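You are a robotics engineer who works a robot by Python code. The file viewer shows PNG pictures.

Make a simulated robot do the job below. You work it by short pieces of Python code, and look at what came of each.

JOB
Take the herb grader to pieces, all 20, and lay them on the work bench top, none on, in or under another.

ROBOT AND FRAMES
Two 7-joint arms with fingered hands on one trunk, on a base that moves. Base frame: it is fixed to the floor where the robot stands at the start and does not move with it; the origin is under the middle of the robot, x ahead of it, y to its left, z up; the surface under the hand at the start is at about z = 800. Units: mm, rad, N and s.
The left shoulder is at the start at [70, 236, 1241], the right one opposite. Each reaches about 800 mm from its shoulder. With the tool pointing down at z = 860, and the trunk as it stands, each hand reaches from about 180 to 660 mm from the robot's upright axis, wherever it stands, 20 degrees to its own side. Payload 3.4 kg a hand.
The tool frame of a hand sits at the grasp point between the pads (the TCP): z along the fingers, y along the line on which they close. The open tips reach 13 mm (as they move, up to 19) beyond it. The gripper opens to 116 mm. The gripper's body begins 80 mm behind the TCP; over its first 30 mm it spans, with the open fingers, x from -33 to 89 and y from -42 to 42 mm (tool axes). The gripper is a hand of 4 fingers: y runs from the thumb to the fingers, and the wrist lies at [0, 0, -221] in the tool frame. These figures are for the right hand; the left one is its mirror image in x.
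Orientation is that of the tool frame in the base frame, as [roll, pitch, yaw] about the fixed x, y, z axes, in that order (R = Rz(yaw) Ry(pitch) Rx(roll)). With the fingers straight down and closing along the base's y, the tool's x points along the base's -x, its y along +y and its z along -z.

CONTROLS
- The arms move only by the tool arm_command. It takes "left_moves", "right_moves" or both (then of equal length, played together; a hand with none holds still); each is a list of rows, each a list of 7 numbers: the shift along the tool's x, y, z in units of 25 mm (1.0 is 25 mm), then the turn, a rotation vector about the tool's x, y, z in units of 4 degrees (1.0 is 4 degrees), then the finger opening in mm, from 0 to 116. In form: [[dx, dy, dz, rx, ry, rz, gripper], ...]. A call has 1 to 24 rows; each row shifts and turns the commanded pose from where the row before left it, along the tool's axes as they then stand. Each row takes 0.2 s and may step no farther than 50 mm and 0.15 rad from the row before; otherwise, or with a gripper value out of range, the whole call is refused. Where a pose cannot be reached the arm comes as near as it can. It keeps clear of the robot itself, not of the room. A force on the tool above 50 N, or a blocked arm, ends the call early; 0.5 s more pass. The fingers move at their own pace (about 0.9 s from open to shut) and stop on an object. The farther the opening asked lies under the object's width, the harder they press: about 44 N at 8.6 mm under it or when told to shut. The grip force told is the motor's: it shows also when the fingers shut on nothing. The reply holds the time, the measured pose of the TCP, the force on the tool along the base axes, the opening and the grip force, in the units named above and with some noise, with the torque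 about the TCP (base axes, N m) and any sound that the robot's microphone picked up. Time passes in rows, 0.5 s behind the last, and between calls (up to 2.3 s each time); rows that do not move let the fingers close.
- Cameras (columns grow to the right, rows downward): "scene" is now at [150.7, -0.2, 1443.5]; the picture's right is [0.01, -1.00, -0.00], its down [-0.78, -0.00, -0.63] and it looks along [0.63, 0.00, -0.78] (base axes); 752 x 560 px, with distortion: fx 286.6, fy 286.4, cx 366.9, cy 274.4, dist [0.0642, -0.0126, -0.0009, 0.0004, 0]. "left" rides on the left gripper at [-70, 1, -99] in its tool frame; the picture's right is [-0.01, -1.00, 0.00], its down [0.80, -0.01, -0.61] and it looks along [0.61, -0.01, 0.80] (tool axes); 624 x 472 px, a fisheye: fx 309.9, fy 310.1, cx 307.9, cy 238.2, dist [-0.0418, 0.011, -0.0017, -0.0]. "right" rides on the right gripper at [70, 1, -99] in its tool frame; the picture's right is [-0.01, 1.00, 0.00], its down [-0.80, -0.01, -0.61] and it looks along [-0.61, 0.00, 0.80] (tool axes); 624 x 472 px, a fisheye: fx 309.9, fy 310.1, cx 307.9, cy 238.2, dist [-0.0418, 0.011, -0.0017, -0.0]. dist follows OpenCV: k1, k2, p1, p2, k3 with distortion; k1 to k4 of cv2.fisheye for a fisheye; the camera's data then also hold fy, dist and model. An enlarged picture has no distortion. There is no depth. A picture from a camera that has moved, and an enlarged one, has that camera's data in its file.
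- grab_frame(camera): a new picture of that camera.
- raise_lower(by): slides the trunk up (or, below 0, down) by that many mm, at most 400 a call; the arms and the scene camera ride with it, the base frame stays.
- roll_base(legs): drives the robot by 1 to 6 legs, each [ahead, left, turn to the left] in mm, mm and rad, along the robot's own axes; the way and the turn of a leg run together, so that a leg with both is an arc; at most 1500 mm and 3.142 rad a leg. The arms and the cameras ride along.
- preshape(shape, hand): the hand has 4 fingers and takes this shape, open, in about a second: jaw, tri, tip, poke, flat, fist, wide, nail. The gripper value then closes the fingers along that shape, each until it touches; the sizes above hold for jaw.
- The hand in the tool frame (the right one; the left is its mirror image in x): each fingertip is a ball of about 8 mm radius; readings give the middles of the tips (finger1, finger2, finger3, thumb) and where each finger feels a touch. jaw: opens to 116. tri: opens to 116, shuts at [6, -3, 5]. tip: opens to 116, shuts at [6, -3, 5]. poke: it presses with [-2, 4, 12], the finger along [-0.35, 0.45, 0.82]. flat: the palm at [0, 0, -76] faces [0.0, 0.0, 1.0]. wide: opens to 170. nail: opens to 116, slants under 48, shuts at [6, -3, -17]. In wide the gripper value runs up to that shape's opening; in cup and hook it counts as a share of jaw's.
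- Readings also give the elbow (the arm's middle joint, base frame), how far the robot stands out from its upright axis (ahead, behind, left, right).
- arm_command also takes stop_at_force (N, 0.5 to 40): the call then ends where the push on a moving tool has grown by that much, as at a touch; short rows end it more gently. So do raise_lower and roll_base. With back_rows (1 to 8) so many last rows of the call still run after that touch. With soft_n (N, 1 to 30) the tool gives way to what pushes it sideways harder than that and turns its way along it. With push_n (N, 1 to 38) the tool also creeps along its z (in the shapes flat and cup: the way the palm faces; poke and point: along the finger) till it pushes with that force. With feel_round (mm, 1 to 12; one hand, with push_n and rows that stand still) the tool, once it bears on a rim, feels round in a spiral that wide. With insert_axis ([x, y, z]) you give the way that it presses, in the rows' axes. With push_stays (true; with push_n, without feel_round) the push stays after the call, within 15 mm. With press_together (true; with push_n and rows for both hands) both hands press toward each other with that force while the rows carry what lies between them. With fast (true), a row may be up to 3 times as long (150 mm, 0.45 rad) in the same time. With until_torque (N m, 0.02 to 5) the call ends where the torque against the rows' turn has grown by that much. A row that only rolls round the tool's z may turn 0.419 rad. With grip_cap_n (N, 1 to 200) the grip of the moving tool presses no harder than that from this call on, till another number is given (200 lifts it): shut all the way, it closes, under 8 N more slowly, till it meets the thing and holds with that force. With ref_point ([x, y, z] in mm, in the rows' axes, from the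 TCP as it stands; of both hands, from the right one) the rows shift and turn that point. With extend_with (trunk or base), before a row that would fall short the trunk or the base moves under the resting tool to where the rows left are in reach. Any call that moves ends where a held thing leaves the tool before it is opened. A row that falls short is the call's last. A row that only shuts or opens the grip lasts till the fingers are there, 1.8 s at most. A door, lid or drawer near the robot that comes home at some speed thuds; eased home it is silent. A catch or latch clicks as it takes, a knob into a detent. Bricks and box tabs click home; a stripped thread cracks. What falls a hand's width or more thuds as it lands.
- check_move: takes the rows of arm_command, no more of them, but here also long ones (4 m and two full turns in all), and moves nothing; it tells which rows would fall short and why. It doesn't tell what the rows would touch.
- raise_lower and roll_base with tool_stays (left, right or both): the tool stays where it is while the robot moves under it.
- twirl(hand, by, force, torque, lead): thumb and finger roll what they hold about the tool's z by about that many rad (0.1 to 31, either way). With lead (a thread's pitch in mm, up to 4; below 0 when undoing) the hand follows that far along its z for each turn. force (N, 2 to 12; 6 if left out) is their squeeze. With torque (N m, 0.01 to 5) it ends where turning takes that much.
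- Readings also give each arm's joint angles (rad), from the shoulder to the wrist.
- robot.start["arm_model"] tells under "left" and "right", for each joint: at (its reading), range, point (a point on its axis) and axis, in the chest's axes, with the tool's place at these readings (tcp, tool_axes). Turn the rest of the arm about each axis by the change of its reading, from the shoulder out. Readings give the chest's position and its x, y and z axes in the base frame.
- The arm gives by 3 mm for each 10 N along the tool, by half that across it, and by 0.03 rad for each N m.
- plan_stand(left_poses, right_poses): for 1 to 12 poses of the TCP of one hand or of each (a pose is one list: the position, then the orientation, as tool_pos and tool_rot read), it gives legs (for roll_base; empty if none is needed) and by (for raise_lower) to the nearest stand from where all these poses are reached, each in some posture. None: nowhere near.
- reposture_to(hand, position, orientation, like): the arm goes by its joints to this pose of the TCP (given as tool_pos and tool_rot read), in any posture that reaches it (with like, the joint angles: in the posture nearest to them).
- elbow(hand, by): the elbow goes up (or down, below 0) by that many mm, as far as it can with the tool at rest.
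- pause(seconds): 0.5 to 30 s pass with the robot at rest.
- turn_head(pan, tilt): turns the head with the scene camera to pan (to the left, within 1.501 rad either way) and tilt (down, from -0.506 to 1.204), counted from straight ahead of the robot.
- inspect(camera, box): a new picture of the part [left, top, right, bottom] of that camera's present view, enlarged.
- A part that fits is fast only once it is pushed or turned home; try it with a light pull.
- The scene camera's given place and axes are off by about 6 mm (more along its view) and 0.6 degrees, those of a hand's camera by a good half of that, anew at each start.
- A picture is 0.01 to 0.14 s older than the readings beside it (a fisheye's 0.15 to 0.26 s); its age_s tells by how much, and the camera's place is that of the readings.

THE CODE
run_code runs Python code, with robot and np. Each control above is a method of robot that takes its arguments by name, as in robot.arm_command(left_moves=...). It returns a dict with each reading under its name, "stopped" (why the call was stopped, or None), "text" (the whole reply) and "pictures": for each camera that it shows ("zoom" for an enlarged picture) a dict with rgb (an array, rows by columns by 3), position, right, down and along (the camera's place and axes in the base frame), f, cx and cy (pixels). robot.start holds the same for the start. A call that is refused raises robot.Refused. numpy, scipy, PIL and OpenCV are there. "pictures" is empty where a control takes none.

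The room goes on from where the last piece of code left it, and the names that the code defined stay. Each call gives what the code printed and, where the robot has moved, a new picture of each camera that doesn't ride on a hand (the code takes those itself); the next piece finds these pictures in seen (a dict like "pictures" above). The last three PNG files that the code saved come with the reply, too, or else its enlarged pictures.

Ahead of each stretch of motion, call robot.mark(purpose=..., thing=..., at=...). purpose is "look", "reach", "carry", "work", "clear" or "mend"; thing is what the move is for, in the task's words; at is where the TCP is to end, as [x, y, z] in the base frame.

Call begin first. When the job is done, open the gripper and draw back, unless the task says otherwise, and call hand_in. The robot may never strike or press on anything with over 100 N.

Request:
begin()

```text
The code runs in /workdir/runs/start0.
clock: 0.0
left_tool_pos: [547.4, 150.9, 1327.7]
left_tool_rot: [3.14, -0.001, -3.14]
left_wrist_force: [-0.5, -0.4, -0.6]
left_moment: [-0.02, -0.01, 0.01]
left_finger_gap: 115.9
left_grip_force: 0.1
left_shape: jaw
left_fingertips: [[-18.8, 66.1, 5.0], [19.3, 65.1, 4.5], [19.1, -65.7, 5.0], [-19.3, -66.0, 5.1]]
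left_joint angles: [2.274, 0.222, -1.836, 0.731, -1.037, 2.0, -1.035]
left_elbow: [284.3, 267.9, 1411.7]
right_tool_pos: [454.7, -251.1, 1336.6]
right_tool_rot: [-3.14, 0.002, 3.141]
right_wrist_force: [0.0, 0.0, 0.8]
right_moment: [-0.01, 0.0, 0.01]
right_finger_gap: 115.7
right_grip_force: 0.0
right_shape: jaw
right_fingertips: [[19.2, 66.4, 5.4], [-18.2, 65.8, 4.6], [-19.1, -65.6, 4.8], [19.0, -66.3, 5.3]]
right_joint angles: [-0.401, 2.522, 0.864, 1.36, -0.752, 1.869, 2.101]
right_elbow: [177.7, -377.5, 1451.9]
trunk travel left (down, up): [-748.0, 192.0]
robot x, y, heading: [-1.4, 0.5, -0.003]
stands out: [643.0, 262.0, 340.0, 455.0]
chest position: [17.4, -1.0, 1242.2]
chest axes: [[0.9999, 0.0, -0.0141], [0.0, 1.0, 0.0005], [0.0141, -0.0005, 0.9999]]
head pan, tilt: [0.007, 0.878]
at 0 s; pictures: scene
```

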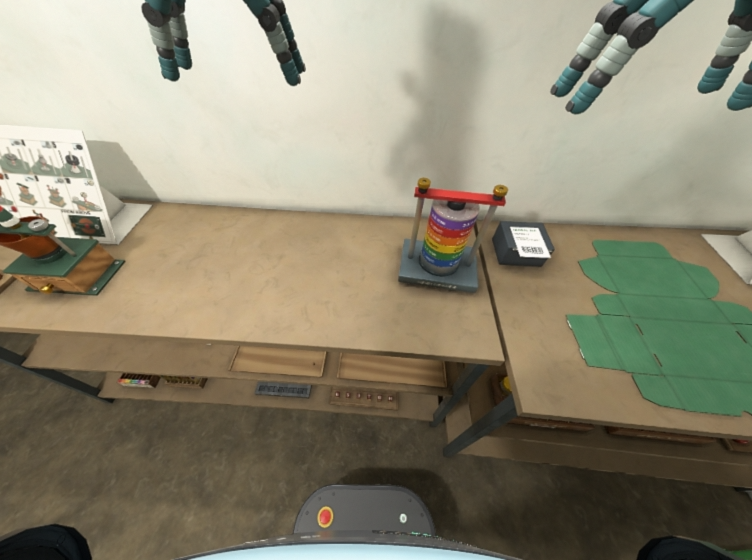

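```python
r=robot.inspect(camera="scene", box=[380,165,530,305])
print(r['text'])
print(robot.start.keys())
print(robot.start['arm_model'])
p=robot.start['pictures']['scene']
print({k:v for k,v in p.items() if k!='rgb'})
```

```text
4.03 times; it has an f, cx and cy of its own
dict_keys(['stopped', 'text', 'clock', 'left_tool_pos', 'left_tool_rot', 'left_wrist_force', 'left_moment', 'left_finger_gap', 'left_grip_force', 'left_shape', 'left_fingertips', 'left_joint angles', 'left_elbow', 'right_tool_pos', 'right_tool_rot', 'right_wrist_force', 'right_moment', 'right_finger_gap', 'right_grip_force', 'right_shape', 'right_fingertips', 'right_joint angles', 'right_elbow', 'trunk travel left (down, up)', 'robot x, y, heading', 'stands out', 'chest position', 'chest axes', 'head pan, tilt', 'pictures', 'arm_model'])
{'left': {'at': [2.27347, 0.22148, -1.83591, 0.73112, -1.03655, 2.00032, -1.03515], 'range': [[-1.15192, 2.96706], [-0.40143, 2.56563], [-2.56563, 2.56563], [0.03491, 2.51327], [-2.86234, 2.86234], [-2.00713, 2.00713], [-3.00197, 3.00197]], 'point': [[52.6, 169.8, -0.6], [52.6, 236.7, -0.7], [112.9, 254.8, 51.9], [263.3, 269.9, 172.9], [345.0, 249.0, 229.0], [503.7, 153.1, 319.5], [505.3, 153.1, 264.5]], 'axis': [[0.0, -1.0, 0.0005], [-0.6569, 0.0004, 0.7539], [-0.7355, -0.22, -0.6408], [0.5906, 0.2553, -0.7655], [-0.7692, 0.4649, -0.4384], [0.5107, 0.8596, 0.0154], [-0.0288, -0.0008, 0.9996]], 'slides': [False, False, False, False, False, False, False], 'tcp': [510.1, 153.3, 98.1], 'tool_axes': [[-0.9996, 0.0006, -0.0288], [0.0006, 1.0, 0.0008], [0.0288, 0.0008, -0.9996]]}, 'right': {'at': [-0.40177, 2.52218, 0.86394, 1.36014, -0.75311, 1.8689, 2.10103], 'range': [[-1.15192, 2.96706], [-0.40143, 2.56563], [-2.56563, 2.56563], [0.03491, 2.51327], [-2.86234, 2.86234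], [-2.00713, 2.00713], [-3.00197, 3.00197]], 'point': [[52.6, -168.6, -0.5], [52.6, -235.5, -0.4], [77.8, -283.1, 61.4], [158.8, -376.4, 210.5], [242.0, -349.4, 261.4], [410.3, -249.4, 326.8], [412.0, -249.5, 271.8]], 'axis': [[0.0, -1.0, 0.0005], [-0.9257, 0.0002, 0.3782], [0.3079, -0.5802, 0.754], [-0.5614, 0.5291, 0.6363], [0.8155, 0.4843, 0.3169], [-0.5057, 0.8626, -0.0168], [0.0295, -0.0021, -0.9996]], 'slides': [False, False, False, False, False, False, False], 'tcp': [416.9, -249.9, 105.5], 'tool_axes': [[-0.9996, -0.0003, -0.0295], [-0.0003, 1.0, -0.0022], [0.0295, -0.0021, -0.9996]]}}
{'position': array([ 1.5070e+02, -2.0000e-01,  1.4435e+03]), 'right': array([ 6.5e-03, -1.0e+00, -6.0e-04]), 'down': array([-0.7782, -0.0047, -0.628 ]), 'along': array([ 0.628 ,  0.0045, -0.7782]), 'f': 286.6, 'cx': 366.9, 'cy': 274.4, 'fy': 286.4, 'dist': array([ 0.0642, -0.0126, -0.0009,  0.0004,  0.    ]), 'model': 'radial', 'age_s': 0.021}
at 0 s; pictures: 002_zoom.png
```

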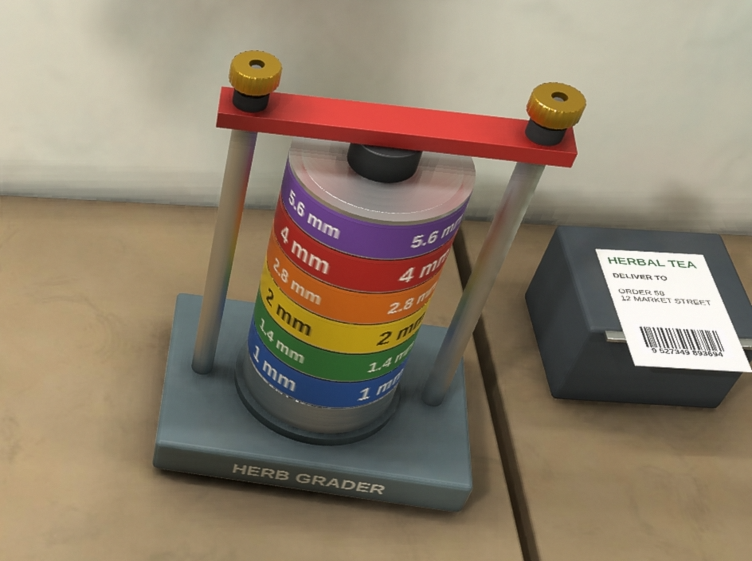

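```python
from PIL import Image
def sv(r,name,cam='zoom'):
    Image.fromarray(r['pictures'][cam]['rgb']).save(name)
for i,b in enumerate([[405,170,515,235],[390,225,490,300],[0,120,160,310]]):
    r=robot.inspect(camera="scene", box=b); print(r['text']); sv(r,f'a{i}.png')
```

```text
6.97 times; it has an f, cx and cy of its own
7.49 times; it has an f, cx and cy of its own
3.07 times; it has an f, cx and cy of its own
at 0 s; pictures: a0.png, a1.png, a2.png
```

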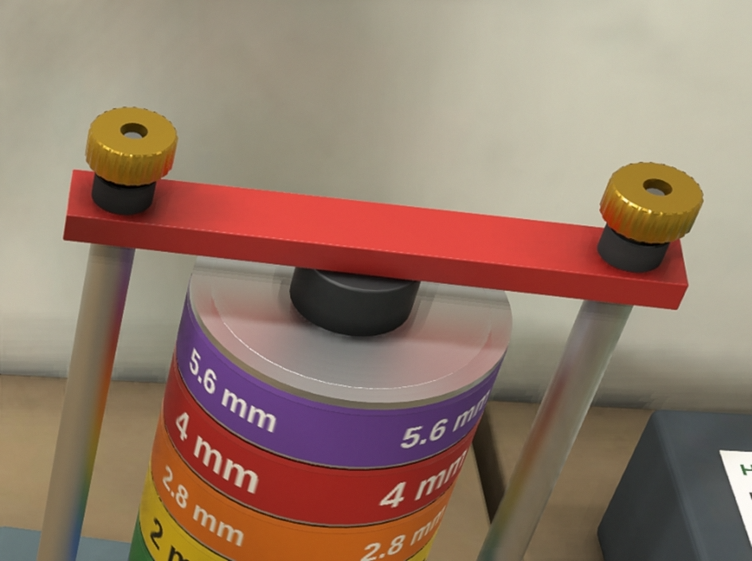

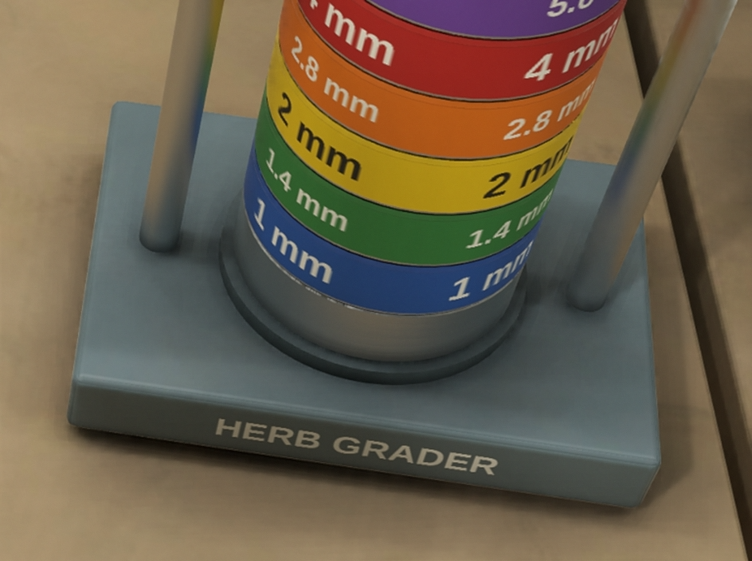

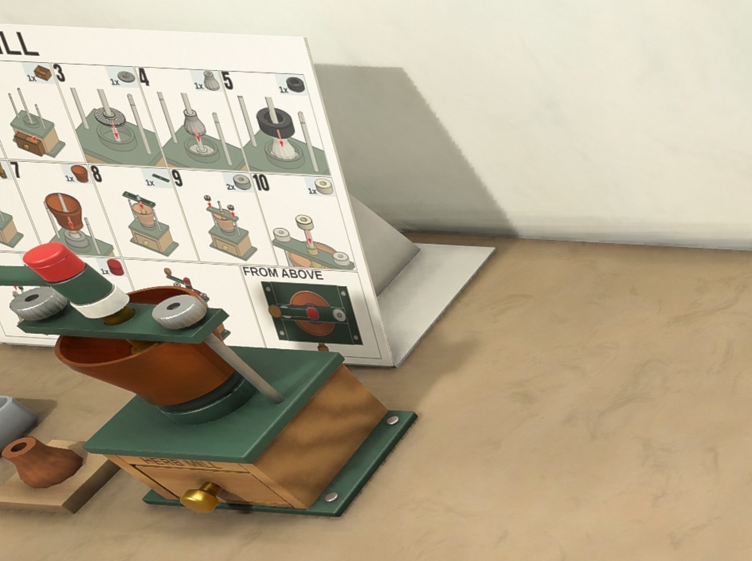

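```python
import cv2
from scipy.spatial.transform import Rotation as Rot
np.set_printoptions(precision=1,suppress=True,linewidth=160)
def ray(p,u,v):
    K=np.array([[p['f'],0,p['cx']],[0,p.get('fy',p['f']),p['cy']],[0,0,1.]])
    pt=np.array([[[u,v]]],float)
    m=p.get('model')
    if m is None or p.get('dist') is None:
        x,y=(u-p['cx'])/p['f'],(v-p['cy'])/p.get('fy',p['f'])
    elif m=='radial':
        x,y=cv2.undistortPointsIter(pt,K,np.array(p['dist'],float),None,None,(3,100,1e-9))[0,0]
    else:
        x,y=cv2.fisheye.undistortPoints(pt,K,np.array(p['dist'],float))[0,0]
    d=x*np.array(p['right'])+y*np.array(p['down'])+np.array(p['along'])
    return np.array(p['position'],float),d/np.linalg.norm(d)
def onz(p,u,v,z):
    o,d=ray(p,u,v); return o+d*(z-o[2])/d[2]
def proj(p,P):
    P=np.atleast_2d(np.array(P,float))-np.array(p['position'])
    c=np.stack([P@np.array(p['right']),P@np.array(p['down']),P@np.array(p['along'])],1)
    K=np.array([[p['f'],0,p['cx']],[0,p.get('fy',p['f']),p['cy']],[0,0,1.]])
    m=p.get('model')
    if m is None or p.get('dist') is None:
        return np.stack([c[:,0]/c[:,2]*K[0,0]+K[0,2],c[:,1]/c[:,2]*K[1,1]+K[1,2]],1)
    if m=='radial':
        return cv2.projectPoints(c,np.zeros(3),np.zeros(3),K,np.array(p['dist'],float))[0][:,0]
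    return cv2.fisheye.projectPoints(c[None],np.zeros(3),np.zeros(3),K,np.array(p['dist'],float))[0][0]
def tri(*obs):
    A=np.zeros((3,3));b=np.zeros(3);L=[]
    for p,u,v in obs:
        o,d=ray(p,u,v);M=np.eye(3)-np.outer(d,d);A+=M;b+=M@o;L.append((o,M))
    X=np.linalg.solve(A,b)
    return X,[round(float(np.linalg.norm(M@(X-o))),1) for o,M in L]
def grab(c,name=None):
    r=robot.grab_frame(camera=c);p=r['pictures'][c]
    if name: Image.fromarray(p['rgb']).save(name)
    return p
def zoom(c,box,name=None):
    r=robot.inspect(camera=c,box=[int(x) for x in box]);p=r['pictures']['zoom']
    if name: Image.fromarray(p['rgb']).save(name)
    return p
S0=grab('scene'); R0=grab('right','r0.png'); L0=grab('left','l0.png')
print({k:v for k,v in R0.items() if k!='rgb'})
Z0=zoom('scene',[380,165,530,305])
print({k:v for k,v in Z0.items() if k!='rgb'})
for n,(u,v) in dict(tFL=(0,331),tFR=(503,363),tBR=(478,217),tBL=(150,203),bFL=(399,284),bFR=(477,293),mill=(124,261),mill2=(97,294),t2FL=(518,414)).items(): print(n,onz(S0,u,v,800))
```

```text
{'position': array([ 385.1, -250.1, 1435.7]), 'right': array([ 0.,  1., -0.]), 'down': array([ 0.8, -0. ,  0.6]), 'along': array([ 0.6, -0. , -0.8]), 'f': 309.9, 'cx': 307.9, 'cy': 238.2, 'fy': 310.1, 'dist': array([-0.,  0., -0., -0.]), 'model': 'fisheye', 'age_s': 0.243}
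{'position': array([ 150.7,   -0.2, 1443.5]), 'right': array([ 0., -1., -0.]), 'down': array([-0.8, -0. , -0.6]), 'along': array([ 0.6,  0. , -0.8]), 'f': 1156.4, 'cx': 27.1, 'cy': 437.3, 'age_s': 0.021}
tFL [492.3 866.5 800. ]
tFR [ 412.5 -307.6  800. ]
tBR [ 922.3 -371.5  800. ]
tBL [983.1 757.8 800. ]
bFL [635.9 -86.8 800. ]
bFR [ 606.7 -295.9  800. ]
mill [714.9 705.7 800. ]
mill2 [598.8 712.3 800. ]
t2FL [ 307.3 -305.3  800. ]
at 0 s; pictures: r0.png, l0.png
```

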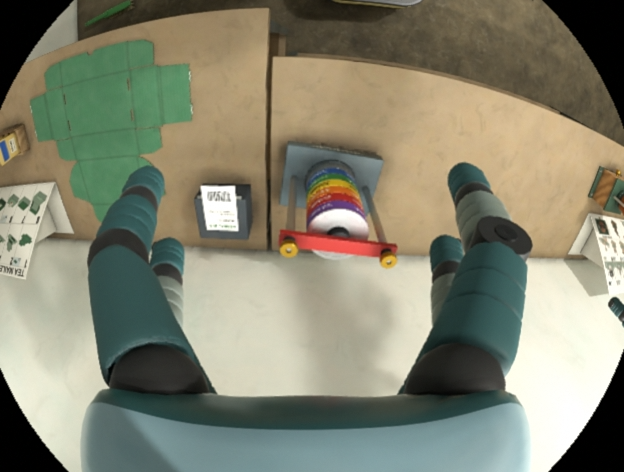

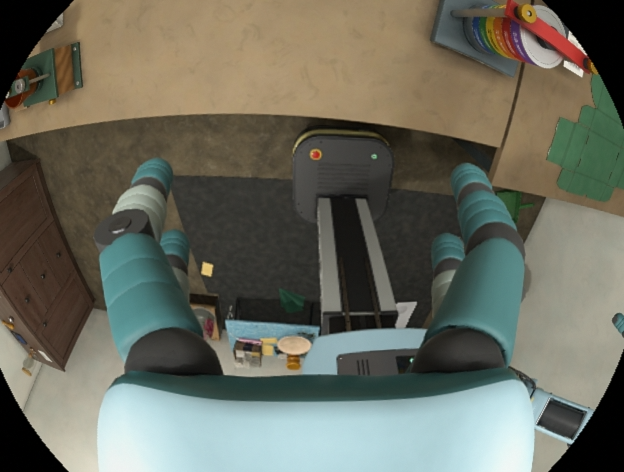

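```python
ZR=zoom('right',[260,130,420,280],'zr.png'); ZL=zoom('left',[420,0,610,100],'zl.png'); ZS=zoom('scene',[380,165,530,305],'zs.png')
np.set_printoptions(precision=3,suppress=True,linewidth=160)
for p in (ZR,ZL,ZS): print({k:v for k,v in p.items() if k!='rgb'}, p['rgb'].shape)
np.set_printoptions(precision=1,suppress=True,linewidth=160)
```

```text
{'position': array([ 385.1, -250.1, 1435.7]), 'right': array([ 0.008,  1.   , -0.003]), 'down': array([ 0.794, -0.004,  0.608]), 'along': array([ 0.608, -0.007, -0.794]), 'f': 1106.8, 'cx': 180.8, 'cy': 446.3, 'age_s': 0.243} (624, 624, 3)
{'position': array([ 617.5,  150.7, 1426.5]), 'right': array([ 0.008, -1.   , -0.003]), 'down': array([-0.795, -0.008,  0.607]), 'along': array([-0.607, -0.003, -0.795]), 'f': 360.6, 'cx': -149.5, 'cy': 773.2, 'age_s': 0.171} (624, 624, 3)
{'position': array([ 150.7,   -0.2, 1443.5]), 'right': array([ 0.006, -1.   , -0.001]), 'down': array([-0.778, -0.005, -0.628]), 'along': array([ 0.628,  0.004, -0.778]), 'f': 1156.4, 'cx': 27.1, 'cy': 437.3, 'age_s': 0.021} (561, 752, 3)
at 0 s; pictures: zr.png, zl.png, zs.png
```

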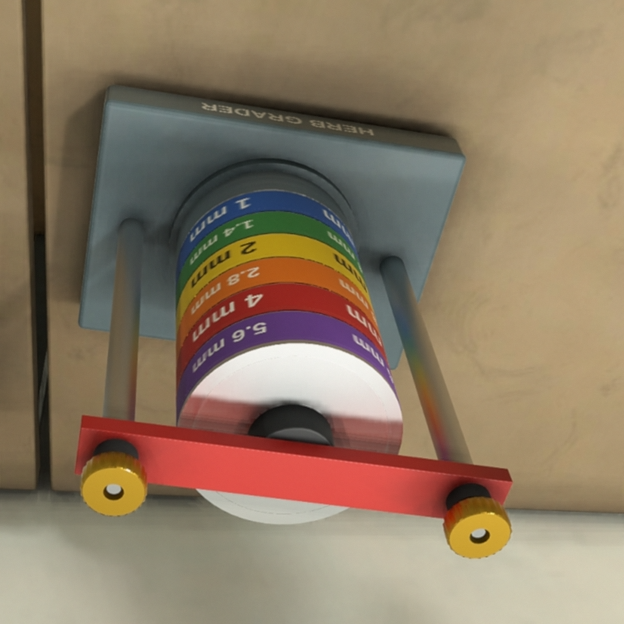

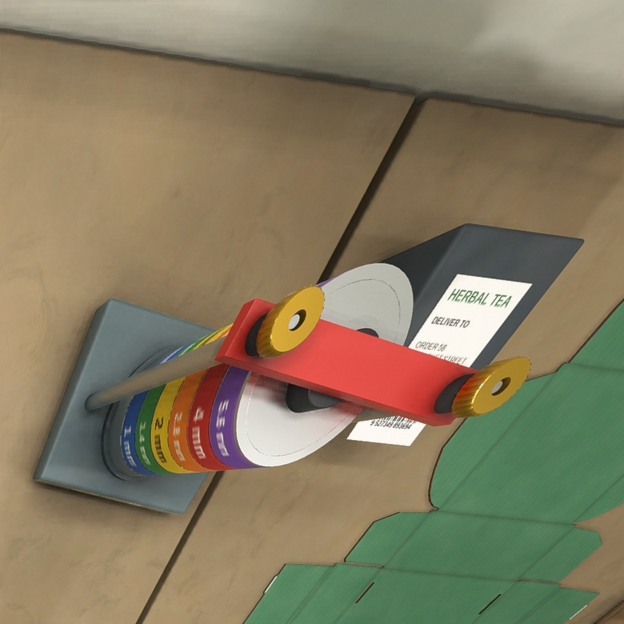

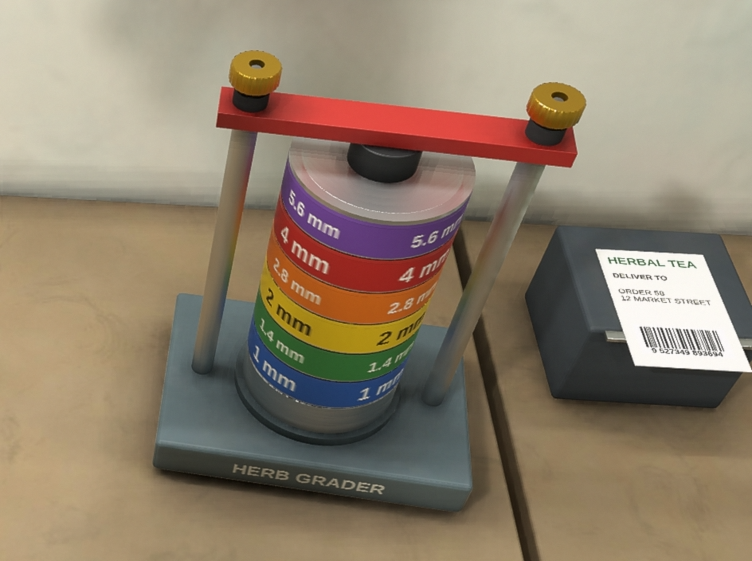

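```python
pts={
'nutL':[(ZS,256,63.5),(ZR,480,536),(ZL,298,319)],
'nutR':[(ZS,560,96.5),(ZR,113.5,491),(ZL,502,385)],
'barFLtop':[(ZS,218,111),(ZR,513,483),(ZL,243,353)],
'barFRtop':[(ZS,577,152),(ZR,80,427)],
'barBLtop':[(ZS,221,87),(ZL,270,302)],
'barFLbot':[(ZS,217,127),(ZR,508,470),(ZL,215,357)],
'baseFLtop':[(ZS,156,444),(ZR,465,157),(ZL,35,478)],
'baseFRtop':[(ZS,472,486),(ZR,106,99)],
'baseBLtop':[(ZS,178,295),(ZL,109,299)],
'baseFLbot':[(ZS,154,467),(ZR,455,137)],
'postLbot':[(ZS,202,369),(ZR,391,264),(ZL,92,402)],
'postRbot':[(ZS,434,398),(ZR,131,227)],
'tableFR':[(S0,503,363),(R0,274,57)],
'tableBR':[(S0,478,217),(ZL,417,94),(R0,272,250)],
'table2FL':[(S0,518,414),(R0,269,9)],
}
for k,o in pts.items(): print(k,*tri(*o))
```

```text
nutL [ 708.  -123.1 1079.1] [1.5, 1.1, 0.6]
nutR [ 681.4 -281.2 1078. ] [0.7, 0.8, 0.4]
barFLtop [ 695.5 -106.8 1060. ] [5.0, 1.6, 5.1]
barFRtop [ 669.9 -296.9 1049.9] [0.3, 0.3]
barBLtop [ 716.9 -109.1 1062. ] [4.3, 4.3]
barFLbot [ 699.1 -105.  1044.3] [1.0, 0.6, 0.5]
baseFLtop [642.2 -86.6 825.2] [2.5, 2.8, 2.2]
baseFRtop [ 609.2 -294.2  823.8] [2.0, 2.0]
baseBLtop [ 782.1 -110.9  834. ] [1.8, 1.8]
baseFLbot [644.6 -87.6 795.7] [2.6, 2.6]
postLbot [ 708.3 -124.7  831.8] [3.5, 1.4, 2.3]
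postRbot [ 685.8 -283.7  826. ] [0.6, 0.6]
tableFR [ 423.9 -321.8  771.1] [0.5, 0.5]
tableBR [ 906.6 -354.8  807.7] [10.7, 6.9, 4.1]
table2FL [ 315.3 -328.6  756.8] [3.7, 3.7]
at 0 s; pictures: none, as the robot has not moved
```

```python
Za=zoom('scene',[230,330,530,560],'za.png'); Zb=zoom('left',[230,60,450,240],'zb.png')
print('btn',tri((S0,324,517),(L0,316,154)))
print('front',tri((S0,365,485),(L0,343,131)))
for uv in [(365,485),(293,530)]: print(onz(S0,*uv,250),onz(S0,*uv,150))
for uv in [(200,122),(343,114),(450,127),(496,147),(60,130)]: print('edge L',onz(L0,*uv,800))
for uv in [(274,57),(400,66),(500,96),(600,140)]: print('edge R',onz(R0,*uv,800))
for uv in [(503,363),(400,356),(200,342),(0,331)]: print('edge S',onz(S0,*uv,800))
```

```text
btn (array([145.2, 125.5, 249.6]), [9.1, 9.1])
front (array([225.4,   5.4, 168.9]), [2.6, 2.6])
[219.8   7.4 250. ] [225.6   8.  150. ]
[113.5 224.9 250. ] [110.4 243.8 150. ]
edge L [450.7 382.5 800. ]
edge L [460.4  79.  800. ]
edge L [ 453.3 -164.8  800. ]
edge L [ 422.  -305.1  800. ]
edge L [493. 808. 800.]
edge R [ 421.9 -319.   800. ]
edge R [432.8 -65.3 800. ]
edge R [461.2 190.8 800. ]
edge R [498.3 641.5 800. ]
edge S [ 412.5 -307.6  800. ]
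edge S [425.4 -75.3 800. ]
edge S [460.4 399.6 800. ]
edge S [492.3 866.5 800. ]
at 0 s; pictures: za.png, zb.png
```

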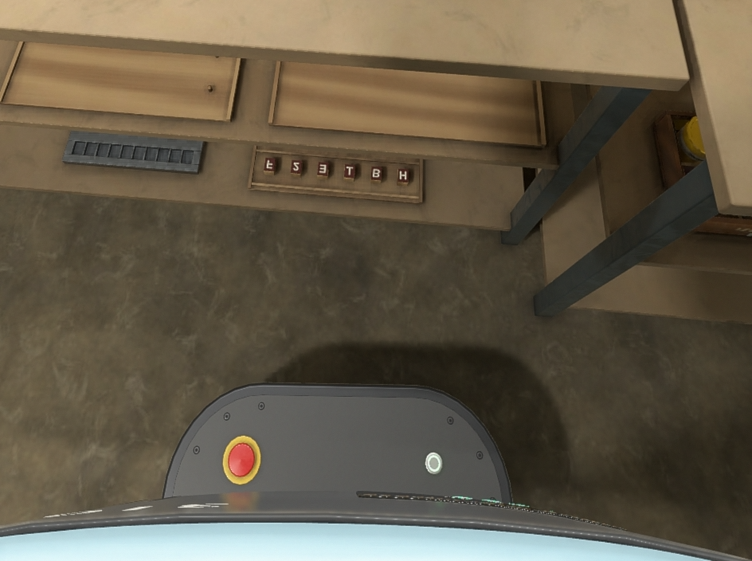

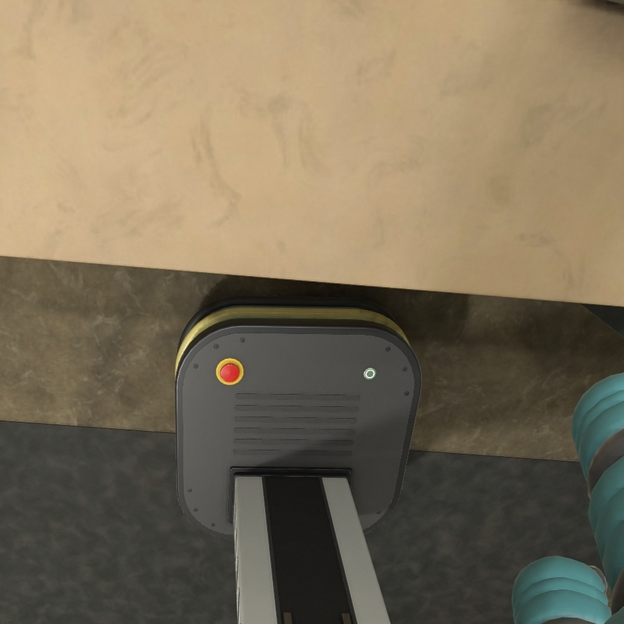

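```python
print('bench leg',onz(Za,502,242,0),onz(Za,520,245,0),'t2 leg',onz(Za,535,315,0),onz(Za,552,318,0))
for z in (100,150,200): print('shelf',z,onz(Za,0,187,z),onz(Za,500,229,z))
print('btn',tri((Za,241,460),(Zb,230,372)),tri((Za,433,463),(Zb,370,373)))
print('screw',tri((Za,261,406),(Zb,243,340)),tri((Za,480,455),(Zb,405,393)))
for uv in [(300,305),(230,303),(370,310),(176,365),(415,345),(422,390),(176,420),(176,490),(410,470)]: print(uv,onz(Zb,*uv,120),onz(Zb,*uv,250))
AM=robot.start['arm_model']
def fk(hand,q):
    m=AM[hand];R=np.eye(3);t=np.zeros(3);pts=[]
    for i in range(7):
        a=np.array(m['axis'][i]);a=a/np.linalg.norm(a);p=np.array(m['point'][i])
        pts.append(R@p+t)
        Ri=Rot.from_rotvec(a*(q[i]-m['at'][i])).as_matrix()
        t=t+R@(p-Ri@p);R=R@Ri
    return R@np.array(m['tcp'])+t,R@np.array(m['tool_axes']).T,pts
for h in ('left','right'):
    q=robot.start[h+'_joint angles'];p,R,pts_=fk(h,q);C=np.array(robot.start['chest axes']).T
    print(h,C@p+robot.start['chest position'],robot.start[h+'_tool_pos'],C@pts_[3]+robot.start['chest position']);print(np.round(C@R,3).tolist())
    print(np.linalg.norm(pts_[3]-pts_[1]),np.linalg.norm(pts_[5]-pts_[3]))
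def down(yaw):  # yaw 0: as at the start
    return [np.pi,0,np.pi+yaw]
for name,kw in dict(R=dict(right_poses=[[681,-281,1075]+down(0),[708,-123,1075]+down(0),[695,-202,850]+down(0),[695,-202,1120]+down(0)]),
    L=dict(left_poses=[[708,-123,1075]+down(0),[695,-202,850]+down(0),[695,-202,1120]+down(0)])).items():
    print(name,robot.plan_stand(**kw))
```

```text
bench leg [ 444.6 -279.2    0. ] [ 440.  -310.7    0. ] t2 leg [ 333.2 -320.6    0. ] [ 329.  -348.6    0. ]
shelf 100 [505.3 601.1 100. ] [ 444.  -259.1  100. ]
shelf 150 [492.1 578.7 150. ] [ 433.1 -249.4  150. ]
shelf 200 [478.9 556.3 200. ] [ 422.2 -239.8  200. ]
btn (array([144.6, 123.4, 255.3]), [7.3, 7.3]) (array([ 143.1, -118.1,  248.9]), [7.0, 7.0])
screw (array([199.3, 102.9, 252.6]), [7.2, 7.2]) (array([ 150. , -160.7,  344.9]), [2.9, 2.9])
(300, 305) [219.6 -10.5 120. ] [259.2   5.6 250. ]
(230, 303) [221.9 115.8 120. ] [261.3 119.3 250. ]
(370, 310) [ 211.9 -137.9  120. ] [ 252.2 -109.1  250. ]
(176, 365) [105.8 215.4 120. ] [156.7 209.  250. ]
(415, 345) [ 148.5 -231.   120. ] [ 195.2 -193.   250. ]
(422, 390) [  60.2 -260.7  120. ] [ 115.7 -219.8  250. ]
(176, 420) [ -7.5 217.8 120. ] [ 54.7 211.1 250. ]
(176, 490) [-169.6  221.2  120. ] [-91.3 214.2 250. ]
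(410, 470) [-116.2 -269.   120. ] [ -43.2 -227.2  250. ]
left [ 528.9  152.5 1333.4] [547.4, 150.9, 1327.7] [ 283.   269.  1411.6]
[[-1.0, -0.0, 0.016], [-0.0, 1.0, 0.001], [-0.016, 0.001, -1.0]]
275.015799238753 304.8375946746671
right [ 435.5 -250.8 1342. ] [454.7, -251.1, 1336.6] [ 179.  -377.5 1450.3]
[[-1.0, -0.001, 0.016], [-0.001, 1.0, -0.0], [-0.016, -0.001, -1.0]]
274.972835000773 304.80640038730013
R {'stopped': None, 'text': 'legs: [[150.0, 0.0, 0.0], [0.0, 0.0, 0.262]]\nby: 0.0', 'legs': [[150.0, 0.0, 0.0], [0.0, 0.0, 0.262]], 'by': 0.0, 'pictures': {}}
L {'stopped': None, 'text': 'legs: [[75.0, -75.0, 0.0], [0.0, 0.0, -1.047]]\nby: 0.0', 'legs': [[75.0, -75.0, 0.0], [0.0, 0.0, -1.047]], 'by': 0.0, 'pictures': {}}
at 0 s; pictures: scene
```

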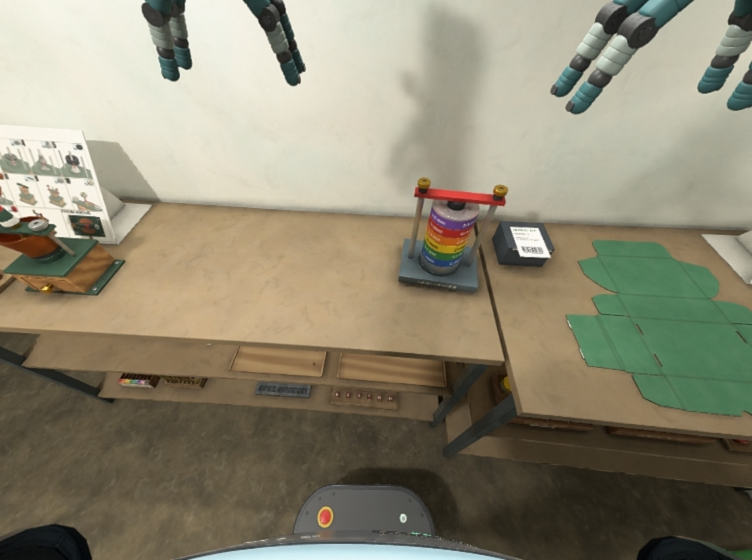

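```python
from scipy.optimize import least_squares
def Rz(a): return Rot.from_euler('z',a).as_matrix()
def RD(yaw): return Rot.from_euler('xyz',down(yaw)).as_matrix()
def fkf(hand):
    m=AM[hand];A=np.array(m['axis']);A/=np.linalg.norm(A,axis=1)[:,None];P=np.array(m['point']);at=np.array(m['at']);T=np.array(m['tcp']);TA=np.array(m['tool_axes']).T
    Ks=[np.array([[0,-a[2],a[1]],[a[2],0,-a[0]],[-a[1],a[0],0]]) for a in A];K2=[k@k for k in Ks]
    def f(q):
        R=np.eye(3);t=np.zeros(3);ps=[];ax=[]
        for i in range(7):
            ps.append(R@P[i]+t);ax.append(R@A[i]);d=q[i]-at[i]
            Ri=np.eye(3)+np.sin(d)*Ks[i]+(1-np.cos(d))*K2[i]
            t=t+R@(P[i]-Ri@P[i]);R=R@Ri
        return R@T+t,R@TA,np.array(ps),np.array(ax)
    return f
FK={h:fkf(h) for h in ('left','right')}
def ik(hand,p,R,q0,it=60):
    lo,hi=np.array(AM[hand]['range']).T;q=np.array(q0,float);mid=(lo+hi)/2
    for k in range(it):
        t,Rt,ps,ax=FK[hand](q)
        e=np.r_[(p-t)/300,Rot.from_matrix(R@Rt.T).as_rotvec()]
        if np.abs(e).max()<1e-3 and k>15: break
        J=np.vstack([np.cross(ax,t-ps).T/300,ax.T])
        Jp=J.T@np.linalg.inv(J@J.T+1e-3*np.eye(6))
        z=-0.3*((q-mid)/((hi-lo)/2))**5*(k<it-15)
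        dq=Jp@e+(np.eye(7)-Jp@J)@z;dq*=min(1,0.4/np.abs(dq).max())
        q=np.clip(q+dq,lo+.03,hi-.03)
    return q,np.abs(e).max()<5e-3,ps
def toch(stand,P,R,h=1242):
    X,Y,th=stand;Q=Rz(th).T
    return Q@(np.array(P,float)-[X,Y,h])-[17,0,0],Q@R
rng=np.random.default_rng(0);lo,hi=np.array(AM['right']['range']).T
st=(160,240,0.4)
for P in ([681,-281,1072],[695,-202,850],[550,300,820]):
  for yaw in (-0.17,1.4):
    sols=[]
    for i in range(25):
        q,ok,ps=ik('right',*toch(st,P,RD(yaw)),rng.uniform(lo,hi),100)
        if ok and all(np.abs(q-s).max()>0.6 for s in sols): sols.append(q);print(P,yaw,np.round(q,2).tolist(),ps[3])
```

```text
[681, -281, 1072] -0.17 [2.09, 0.47, 1.77, 1.29, -2.17, -1.31, -2.63] [ 254.2 -384.3  112.7]
[681, -281, 1072] -0.17 [-0.66, 1.29, 1.12, 1.29, -1.93, 1.94, 1.57] [  32.5 -505.7  -47.5]
[681, -281, 1072] -0.17 [1.62, 0.45, 1.44, 1.29, 1.55, 1.68, 0.39] [ 285.4 -380.8   16.9]
[681, -281, 1072] -0.17 [-0.58, 1.28, 1.08, 1.29, 1.18, -1.96, -1.58] [  35.3 -505.   -52.3]
[681, -281, 1072] -0.17 [0.41, 2.03, -0.83, 1.29, -1.06, 1.36, 1.53] [  28.5 -490.4  100. ]
[681, -281, 1072] -0.17 [1.31, 1.83, -1.24, 1.29, -1.54, 1.67, 1.62] [  13.  -506.9   18.9]
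[681, -281, 1072] 1.4 [1.98, 0.45, 1.69, 1.29, 1.11, 1.39, -1.11] [ 266.6 -380.7   92.7]
[681, -281, 1072] 1.4 [-0.6, 1.29, 1.09, 1.29, -1.96, 1.95, -0.0] [  34.5 -505.1  -51.2]
[681, -281, 1072] 1.4 [1.53, 0.47, 1.38, 1.29, -1.49, -1.76, 1.96] [ 284.2 -383.6   -2.1]
[681, -281, 1072] 1.4 [0.09, 2.17, -0.83, 1.29, 2.4, -1.21, 2.97] [  57.1 -472.7  138.6]
[681, -281, 1072] 1.4 [1.64, 1.81, -1.46, 1.29, -1.64, 1.75, 0.05] [  15.5 -508.    -0.2]
[681, -281, 1072] 1.4 [-0.51, 2.49, -1.04, 1.29, 0.16, 1.07, -0.66] [ 161.3 -420.5  171.6]
[695, -202, 850] -0.17 [0.96, 0.18, 1.57, 1.35, 2.17, 1.55, 0.6] [ 270.5 -313.  -149.1]
[695, -202, 850] -0.17 [-0.32, 1.0, 0.42, 1.35, 1.03, -1.52, -1.41] [  36.4 -472.4 -139. ]
[695, -202, 850] -0.17 [1.69, 0.44, 2.26, 1.35, 1.23, 0.89, 0.51] [ 290.6 -372.4   13.1]
[695, -202, 850] -0.17 [0.77, 1.61, -1.39, 1.35, -1.39, 0.99, 1.83] [  68.  -509.9   -8.5]
[695, -202, 850] -0.17 [-1.11, 2.38, -0.58, 1.35, -2.73, -0.6, -2.25] [ 230.4 -435.2   64.1]
[695, -202, 850] -0.17 [1.7, 1.63, -2.27, 1.35, -1.45, 1.03, 1.84] [  62.1 -509.8  -17.6]
[695, -202, 850] -0.17 [-0.41, 1.11, 0.37, 1.35, -1.97, 1.42, 1.78] [  33.9 -484.9 -114.7]
[695, -202, 850] -0.17 [-0.04, 1.64, -0.64, 1.35, 1.82, -0.94, -1.32] [  75.6 -509.5    1.5]
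[695, -202, 850] 1.4 [1.11, 1.61, -1.71, 1.35, -1.41, 1.0, 0.26] [  66.  -509.9  -11.3]
[695, -202, 850] 1.4 [1.66, 1.62, -2.23, 1.35, 1.7, -1.03, -2.87] [  62.5 -509.8  -17. ]
[695, -202, 850] 1.4 [-0.9, 2.14, -0.43, 1.35, -0.3, 0.59, -0.23] [ 175.7 -472.2   66.3]
[695, -202, 850] 1.4 [-0.12, 1.65, -0.57, 1.35, -1.3, 0.93, 0.24] [  77.3 -509.3    3.9]
[695, -202, 850] 1.4 [1.32, 0.24, 1.91, 1.35, -1.4, -1.25, 2.05] [ 302.  -327.7  -70.2]
[695, -202, 850] 1.4 [1.14, 0.2, 1.75, 1.35, 1.95, 1.41, -1.05] [ 291.2 -316.8 -110.3]
[695, -202, 850] 1.4 [0.67, 0.22, 1.29, 1.35, -0.6, -1.74, 2.36] [ 223.1 -322.7 -197.7]
[695, -202, 850] 1.4 [-0.46, 1.16, 0.35, 1.35, -1.91, 1.37, 0.23] [  34.2 -490.4 -102. ]
[695, -202, 850] 1.4 [0.82, 1.61, -1.44, 1.35, 1.75, -0.99, -2.88] [  67.7 -509.9   -8.9]
[550, 300, 820] -0.17 [1.16, 0.61, -1.76, 1.84, 1.13, -1.27, 0.33] [ 272.3 -368.3  -98.9]
[550, 300, 820] -0.17 [0.41, 0.44, -0.91, 1.84, 0.61, -1.74, -0.06] [ 174.2 -332.4 -227.2]
[550, 300, 820] -0.17 [1.1, 0.62, -1.69, 1.84, -2.05, 1.31, -2.83] [ 265.9 -370.2 -109.8]
[550, 300, 820] -0.17 [0.03, -0.05, -0.4, 1.84, -0.03, -1.9, -0.61] [  91.7 -210.  -271.4]
[550, 300, 820] -0.17 [-0.07, -0.37, -0.19, 1.84, 2.75, 1.84, 2.22] [  67.5 -131.3 -254.4]
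[550, 300, 820] -0.17 [0.3, 0.35, -0.77, 1.84, -2.66, 1.8, 2.97] [ 153.3 -310.8 -244.9]
[550, 300, 820] 1.4 [-0.07, -0.37, -0.19, 1.84, 2.75, 1.84, 0.65] [  67.4 -131.3 -254.4]
[550, 300, 820] 1.4 [1.31, 0.57, -1.93, 1.84, -1.93, 1.16, 1.95] [ 286.8 -361.1  -70.9]
[550, 300, 820] 1.4 [0.69, 0.58, -1.23, 1.84, -2.3, 1.57, 1.7] [ 217.3 -362.4 -180.3]
[550, 300, 820] 1.4 [0.36, 0.4, -0.84, 1.84, 0.55, -1.77, -1.67] [ 165.  -323.5 -235.4]
at 0 s; pictures: none, as the robot has not moved
```

```python
ST={'r':robot.start}
def upd(r):
    if 'right_tool_pos' in r: ST['r']=r
    return r
def brief(r,h='right'):
    print('t',r.get('clock'),'stop',r.get('stopped'),'pos',np.array(r[h+'_tool_pos']),'rot',r[h+'_tool_rot'],'F',r[h+'_wrist_force'],'M',r[h+'_moment'],'gap',r[h+'_finger_gap'],'gf',r[h+'_grip_force'],'q',r[h+'_joint angles'])
    known=('left_','right_','clock','trunk travel','robot x','stands out','chest ','head pan')
    ex=[l for l in r['text'].split('\n') if not l.startswith(known) or 'touch' in l]
    if ex: print('   |',' / '.join(ex))
def leg_to(X,Y,th):
    x,y,h=ST['r']['robot x, y, heading'];d=Rz(h)[:2,:2].T@np.array([X-x,Y-y]);a=th-h
    V=np.eye(2) if abs(a)<1e-4 else np.array([[np.sin(a)/a,-(1-np.cos(a))/a],[(1-np.cos(a))/a,np.sin(a)/a]])
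    l=np.linalg.solve(V,d);return [float(l[0]),float(l[1]),float(a)]
robot.mark(purpose="reach",thing="herb grader",at=[674,140,1337])
r=upd(robot.roll_base(legs=[leg_to(160,220,0.35)]));print(r['text'])
r=upd(robot.turn_head(pan=-0.72,tilt=0.85));brief(r)
```

```text
clock: 2.8
left_tool_pos: [623.0, 549.0, 1327.0]
left_tool_rot: [3.141, 0.009, -2.788]
left_wrist_force: [-0.1, 0.2, -0.5]
left_moment: [-0.01, 0.02, -0.04]
left_finger_gap: 115.9
left_grip_force: 0.1
left_shape: jaw
left_fingertips: [[-18.8, 66.1, 5.0], [19.3, 65.1, 4.5], [19.1, -65.7, 5.0], [-19.3, -66.0, 5.1]]
left_joint angles: [2.236, 0.152, -1.85, 0.59, -1.058, 2.011, -1.108]
left_elbow: [346.9, 555.5, 1404.5]
right_tool_pos: [675.1, 138.8, 1334.6]
right_tool_rot: [-3.141, 0.002, -2.785]
right_wrist_force: [0.0, 0.6, 0.3]
right_moment: [0.01, 0.02, 0.03]
right_finger_gap: 115.7
right_grip_force: 0.1
right_shape: jaw
right_fingertips: [[19.2, 66.4, 5.4], [-18.2, 65.8, 4.6], [-19.1, -65.6, 4.8], [19.0, -66.3, 5.3]]
right_joint angles: [-0.449, 2.553, 0.86, 1.3, -0.756, 1.866, 2.072]
right_elbow: [470.7, -62.6, 1446.2]
trunk travel left (down, up): [-748.0, 192.0]
robot x, y, heading: [160.5, 217.5, 0.355]
stands out: [641.0, 263.0, 319.0, 448.0]
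chest position: [165.9, 217.0, 1241.0]
chest axes: [[0.9377, 0.3475, -0.0023], [-0.3475, 0.9377, 0.0012], [0.0025, -0.0003, 1.0]]
head pan, tilt: [0.007, 0.878]
t 4.3 stop None pos [ 675.1  140.  1334.9] rot [-3.141, 0.0, -2.785] F [0.1, -0.2, 0.5] M [-0.04, 0.02, 0.0] gap 115.7 gf 0.1 q [-0.449, 2.553, 0.86, 1.3, -0.756, 1.866, 2.072]
at 4 s; pictures: scene
```

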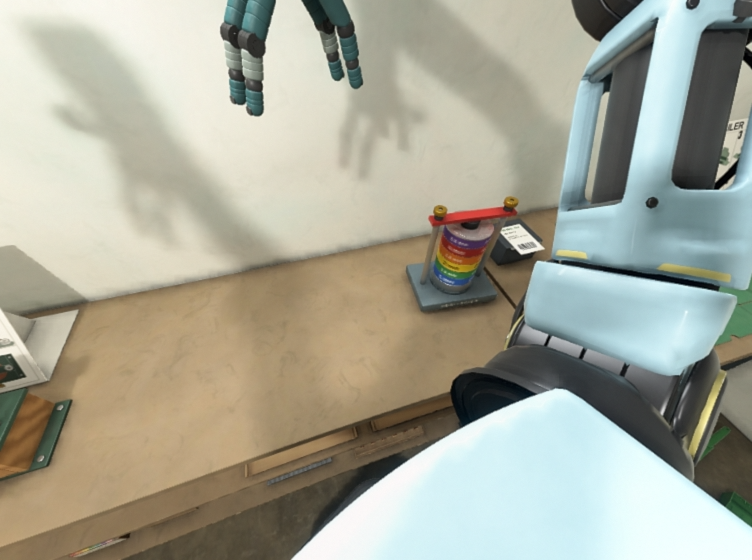

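```python
S1=grab('scene');R1=grab('right','r1.png')
ZS1=zoom('scene',[420,188,530,250],'zs1.png'); ZS1b=zoom('scene',[395,200,530,320],'zs1b.png')
print(proj(R1,[[708,-123,1079],[681,-281,1079],[695,-202,830]]))
```

```text
[[106.8  77.8]
 [ 35.   53.8]
 [145.5  46.2]]
at 4 s; pictures: r1.png, zs1.png, zs1b.png
```

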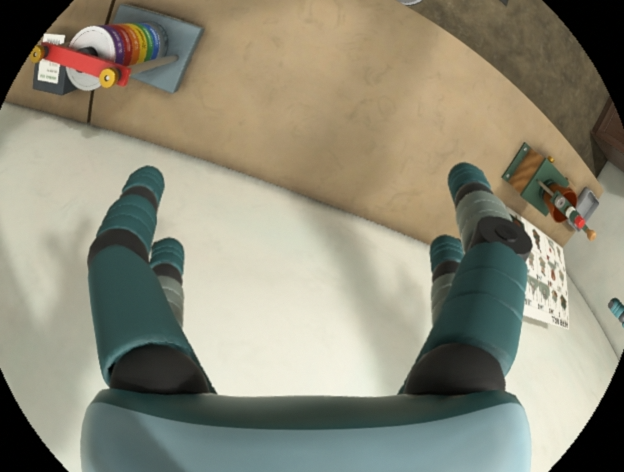

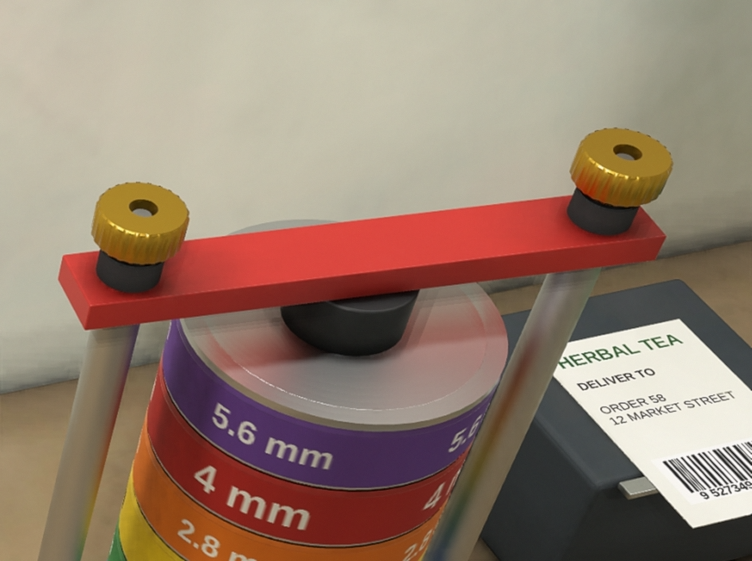

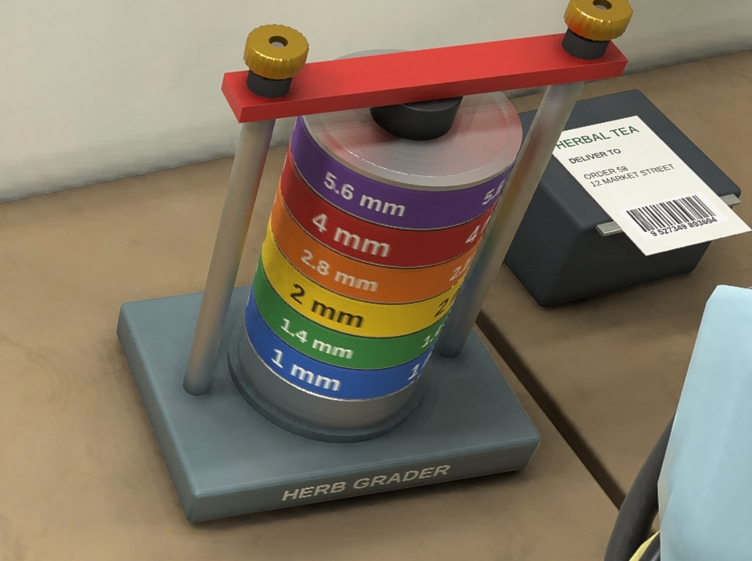

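```python
ZR1=zoom('right',[15,0,215,130],'zr1.png')
print(tri((ZS1,143.5,205),(ZS,256,63.5),(ZR,480,536),(ZL,298,319),(R1,107,77.5)))
print(tri((ZS1,627,151),(ZS,560,96.5),(ZR,113.5,491),(ZL,502,385)))
print('barFL',tri((ZS1,86,310),(ZS,218,111),(ZR,513,483)),'barFR',tri((ZS1,666,237),(ZS,577,152),(ZR,80,427)),'barBL',tri((ZS1,63,256),(ZS,221,87),(ZL,253,298)))
print('baseFL',tri((ZS1b,192,495),(ZS,156,444),(ZR,465,157)),'baseFR',tri((ZS1b,541,440),(ZS,472,486),(ZR,106,99)),'BL',tri((ZS1b,121,307),(ZS,178,295),(ZL,109,299)))
for uv in [(90,300),(250,272),(400,245)]: print('wall',onz(S1,*uv,800))
for uv in [(71,400),(48,466),(78,310),(49,381)]: print('mill',onz(S1,*uv,800))
for uv in [(0,530),(250,458),(440,400)]: print('edge',onz(S1,*uv,800))
from scipy.spatial.transform import Slerp
def cur(h='right'):
    r=ST['r'];return np.array(r[h+'_tool_pos'],float),Rot.from_euler('xyz',r[h+'_tool_rot']).as_matrix()
CMD={'g':116.}
def poses2rows(p,R,poses):
    rows=[]
    for P,Q,g in poses:
        d=R.T@(P-p)/25;w=Rot.from_matrix(R.T@Q).as_rotvec()/np.radians(4)
        rows.append([float(x) for x in (*d,*w,g)]);p,R=P,Q
    return rows
def plan(wps,start=None,g0=None,step=46,rstep=0.14,blend=40,ease=(1,1),endstep=None):
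    """wps: (pos,R,grip). Corners are rounded, speed eased at the ends."""
    p0,R0_=start if start is not None else cur()
    g0=CMD['g'] if g0 is None else g0
    P=[p0]+[np.array(w[0],float) for w in wps];Rs=[R0_];G=[g0]
    for w in wps:
        Rs.append(Rs[-1] if w[1] is None else w[1]);G.append(G[-1] if w[2] is None else w[2])
    P=np.array(P);n=len(P)
    seg=np.array([max(np.linalg.norm(P[i+1]-P[i]),Rot.from_matrix(Rs[i].T@Rs[i+1]).magnitude()*step/rstep,1e-3) for i in range(n-1)])
    s=np.r_[0,np.cumsum(seg)];S=np.linspace(0,s[-1],600)
    X=np.stack([np.interp(S,s,P[:,k]) for k in range(3)],1)
    for i in range(1,n-1):
        b=blend[i-1] if hasattr(blend,'__len__') else blend
        b=min(b,seg[i-1]*.5,seg[i]*.5)
        if b<=0: continue
        A=P[i]+(P[i-1]-P[i])*b/seg[i-1];B=P[i]+(P[i+1]-P[i])*b/seg[i]
        m=(S>s[i]-b)&(S<s[i]+b);t=((S[m]-s[i]+b)/(2*b))[:,None]
        X[m]=(1-t)**2*A+2*t*(1-t)*P[i]+t*t*B
    sl=Slerp(s,Rot.from_matrix(np.array(Rs)))
    # speed profile in s
    v0=step*(0.25 if ease[0] else 1);v1=endstep if endstep else step*(0.2 if ease[1] else 1);acc=14
    v=np.minimum(step,np.minimum(np.sqrt(v0**2+2*acc*S),np.sqrt(v1**2+2*acc*0.7*(s[-1]-S))))
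    T=np.r_[0,np.cumsum(np.diff(S)/((v[1:]+v[:-1])/2))];N=max(1,int(np.ceil(T[-1])))
    ss=np.clip(np.interp(np.arange(1,N+1)*T[-1]/N,T,S),0,s[-1])
    poses=[(np.array([np.interp(x,S,X[:,k]) for k in range(3)]),sl(x).as_matrix(),float(np.interp(x,s,G))) for x in ss]
    return poses2rows(p0,R0_,poses),poses
def go(wps,h='right',show=True,pk={},**kw):
    rows,poses=plan(wps,**pk)
    for i in range(0,len(rows),24):
        r=upd(robot.arm_command(**{h+'_moves':rows[i:i+24]},**kw))
        CMD['g']=rows[min(i+23,len(rows)-1)][6]
        if r['stopped']: break
    if show: print(len(rows),'rows',end=' ');brief(r,h)
    return r
def chk(wps,**pk):
    rows,poses=plan(wps,**pk);k=int(np.ceil(len(rows)/24))
    if k>1:
        p0,R0_=pk.get('start') or cur();idx=list(range(len(poses)-1,-1,-k))[::-1];rows=poses2rows(p0,R0_,[poses[i] for i in idx])
    print(len(rows),robot.check_move(right_moves=rows)['text'])
chk([([708,-123,1160],RD(1.4),60),([708,-123,1075],None,None)])
chk([([708,-123,1160],RD(1.4),60),([708,-123,1075],None,None),([708,-123,1120],None,None),([520,-100,900],None,None),([520,-100,815],None,None)])
chk([([708,-123,1160],RD(1.4),60),([695,-202,1160],None,None),([695,-202,850],None,None),([695,-202,1100],None,None),([560,450,900],RD(2.4),None),([560,450,820],None,None)])
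```

```text
(array([ 708. , -122.9, 1078.9]), [0.9, 1.3, 1.3, 0.8, 0.5])
(array([ 681.5, -281.3, 1077.5]), [0.9, 0.4, 1.1, 0.6])
barFL (array([ 701.6, -103.9, 1050.8]), [1.7, 2.0, 0.6]) barFR (array([ 667.7, -296.5, 1050.8]), [1.8, 1.1, 1.0]) barBL (array([ 722.4, -107.1, 1054.4]), [0.6, 0.3, 0.4])
baseFL (array([646.1, -86.7, 820.7]), [0.2, 2.0, 2.0]) baseFR (array([ 608.5, -294.2,  823.5]), [1.5, 2.6, 1.5]) BL (array([ 782.9, -110.4,  832.1]), [2.2, 0.8, 3.0])
wall [996.  723.7 800. ]
wall [951.8 325.1 800. ]
wall [ 899.8 -145.5  800. ]
mill [712.8 701.5 800. ]
mill [592.6 707.5 800. ]
mill [969.7 744.  800. ]
mill [776.5 754.  800. ]
edge [517.1 750.2 800. ]
edge [467.4 372.5 800. ]
edge [428.  -15.8 800. ]
12 every row is in reach
right fingertips at the last pose, as now bent (base frame): [[638.0, -131.0, 1071.0], [645.0, -94.0, 1071.0], [775.0, -116.0, 1071.0], [768.0, -154.0, 1071.0]]
21 every row is in reach
right fingertips at the last pose, as now bent (base frame): [[451.0, -108.0, 811.0], [457.0, -71.0, 811.0], [587.0, -93.0, 811.0], [581.0, -131.0, 811.0]]
21 every row is in reach
right fingertips at the last pose, as now bent (base frame): [[529.0, 388.0, 816.0], [501.0, 414.0, 816.0], [590.0, 511.0, 816.0], [618.0, 485.0, 816.0]]
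at 4 s; pictures: scene, zr1.png
```

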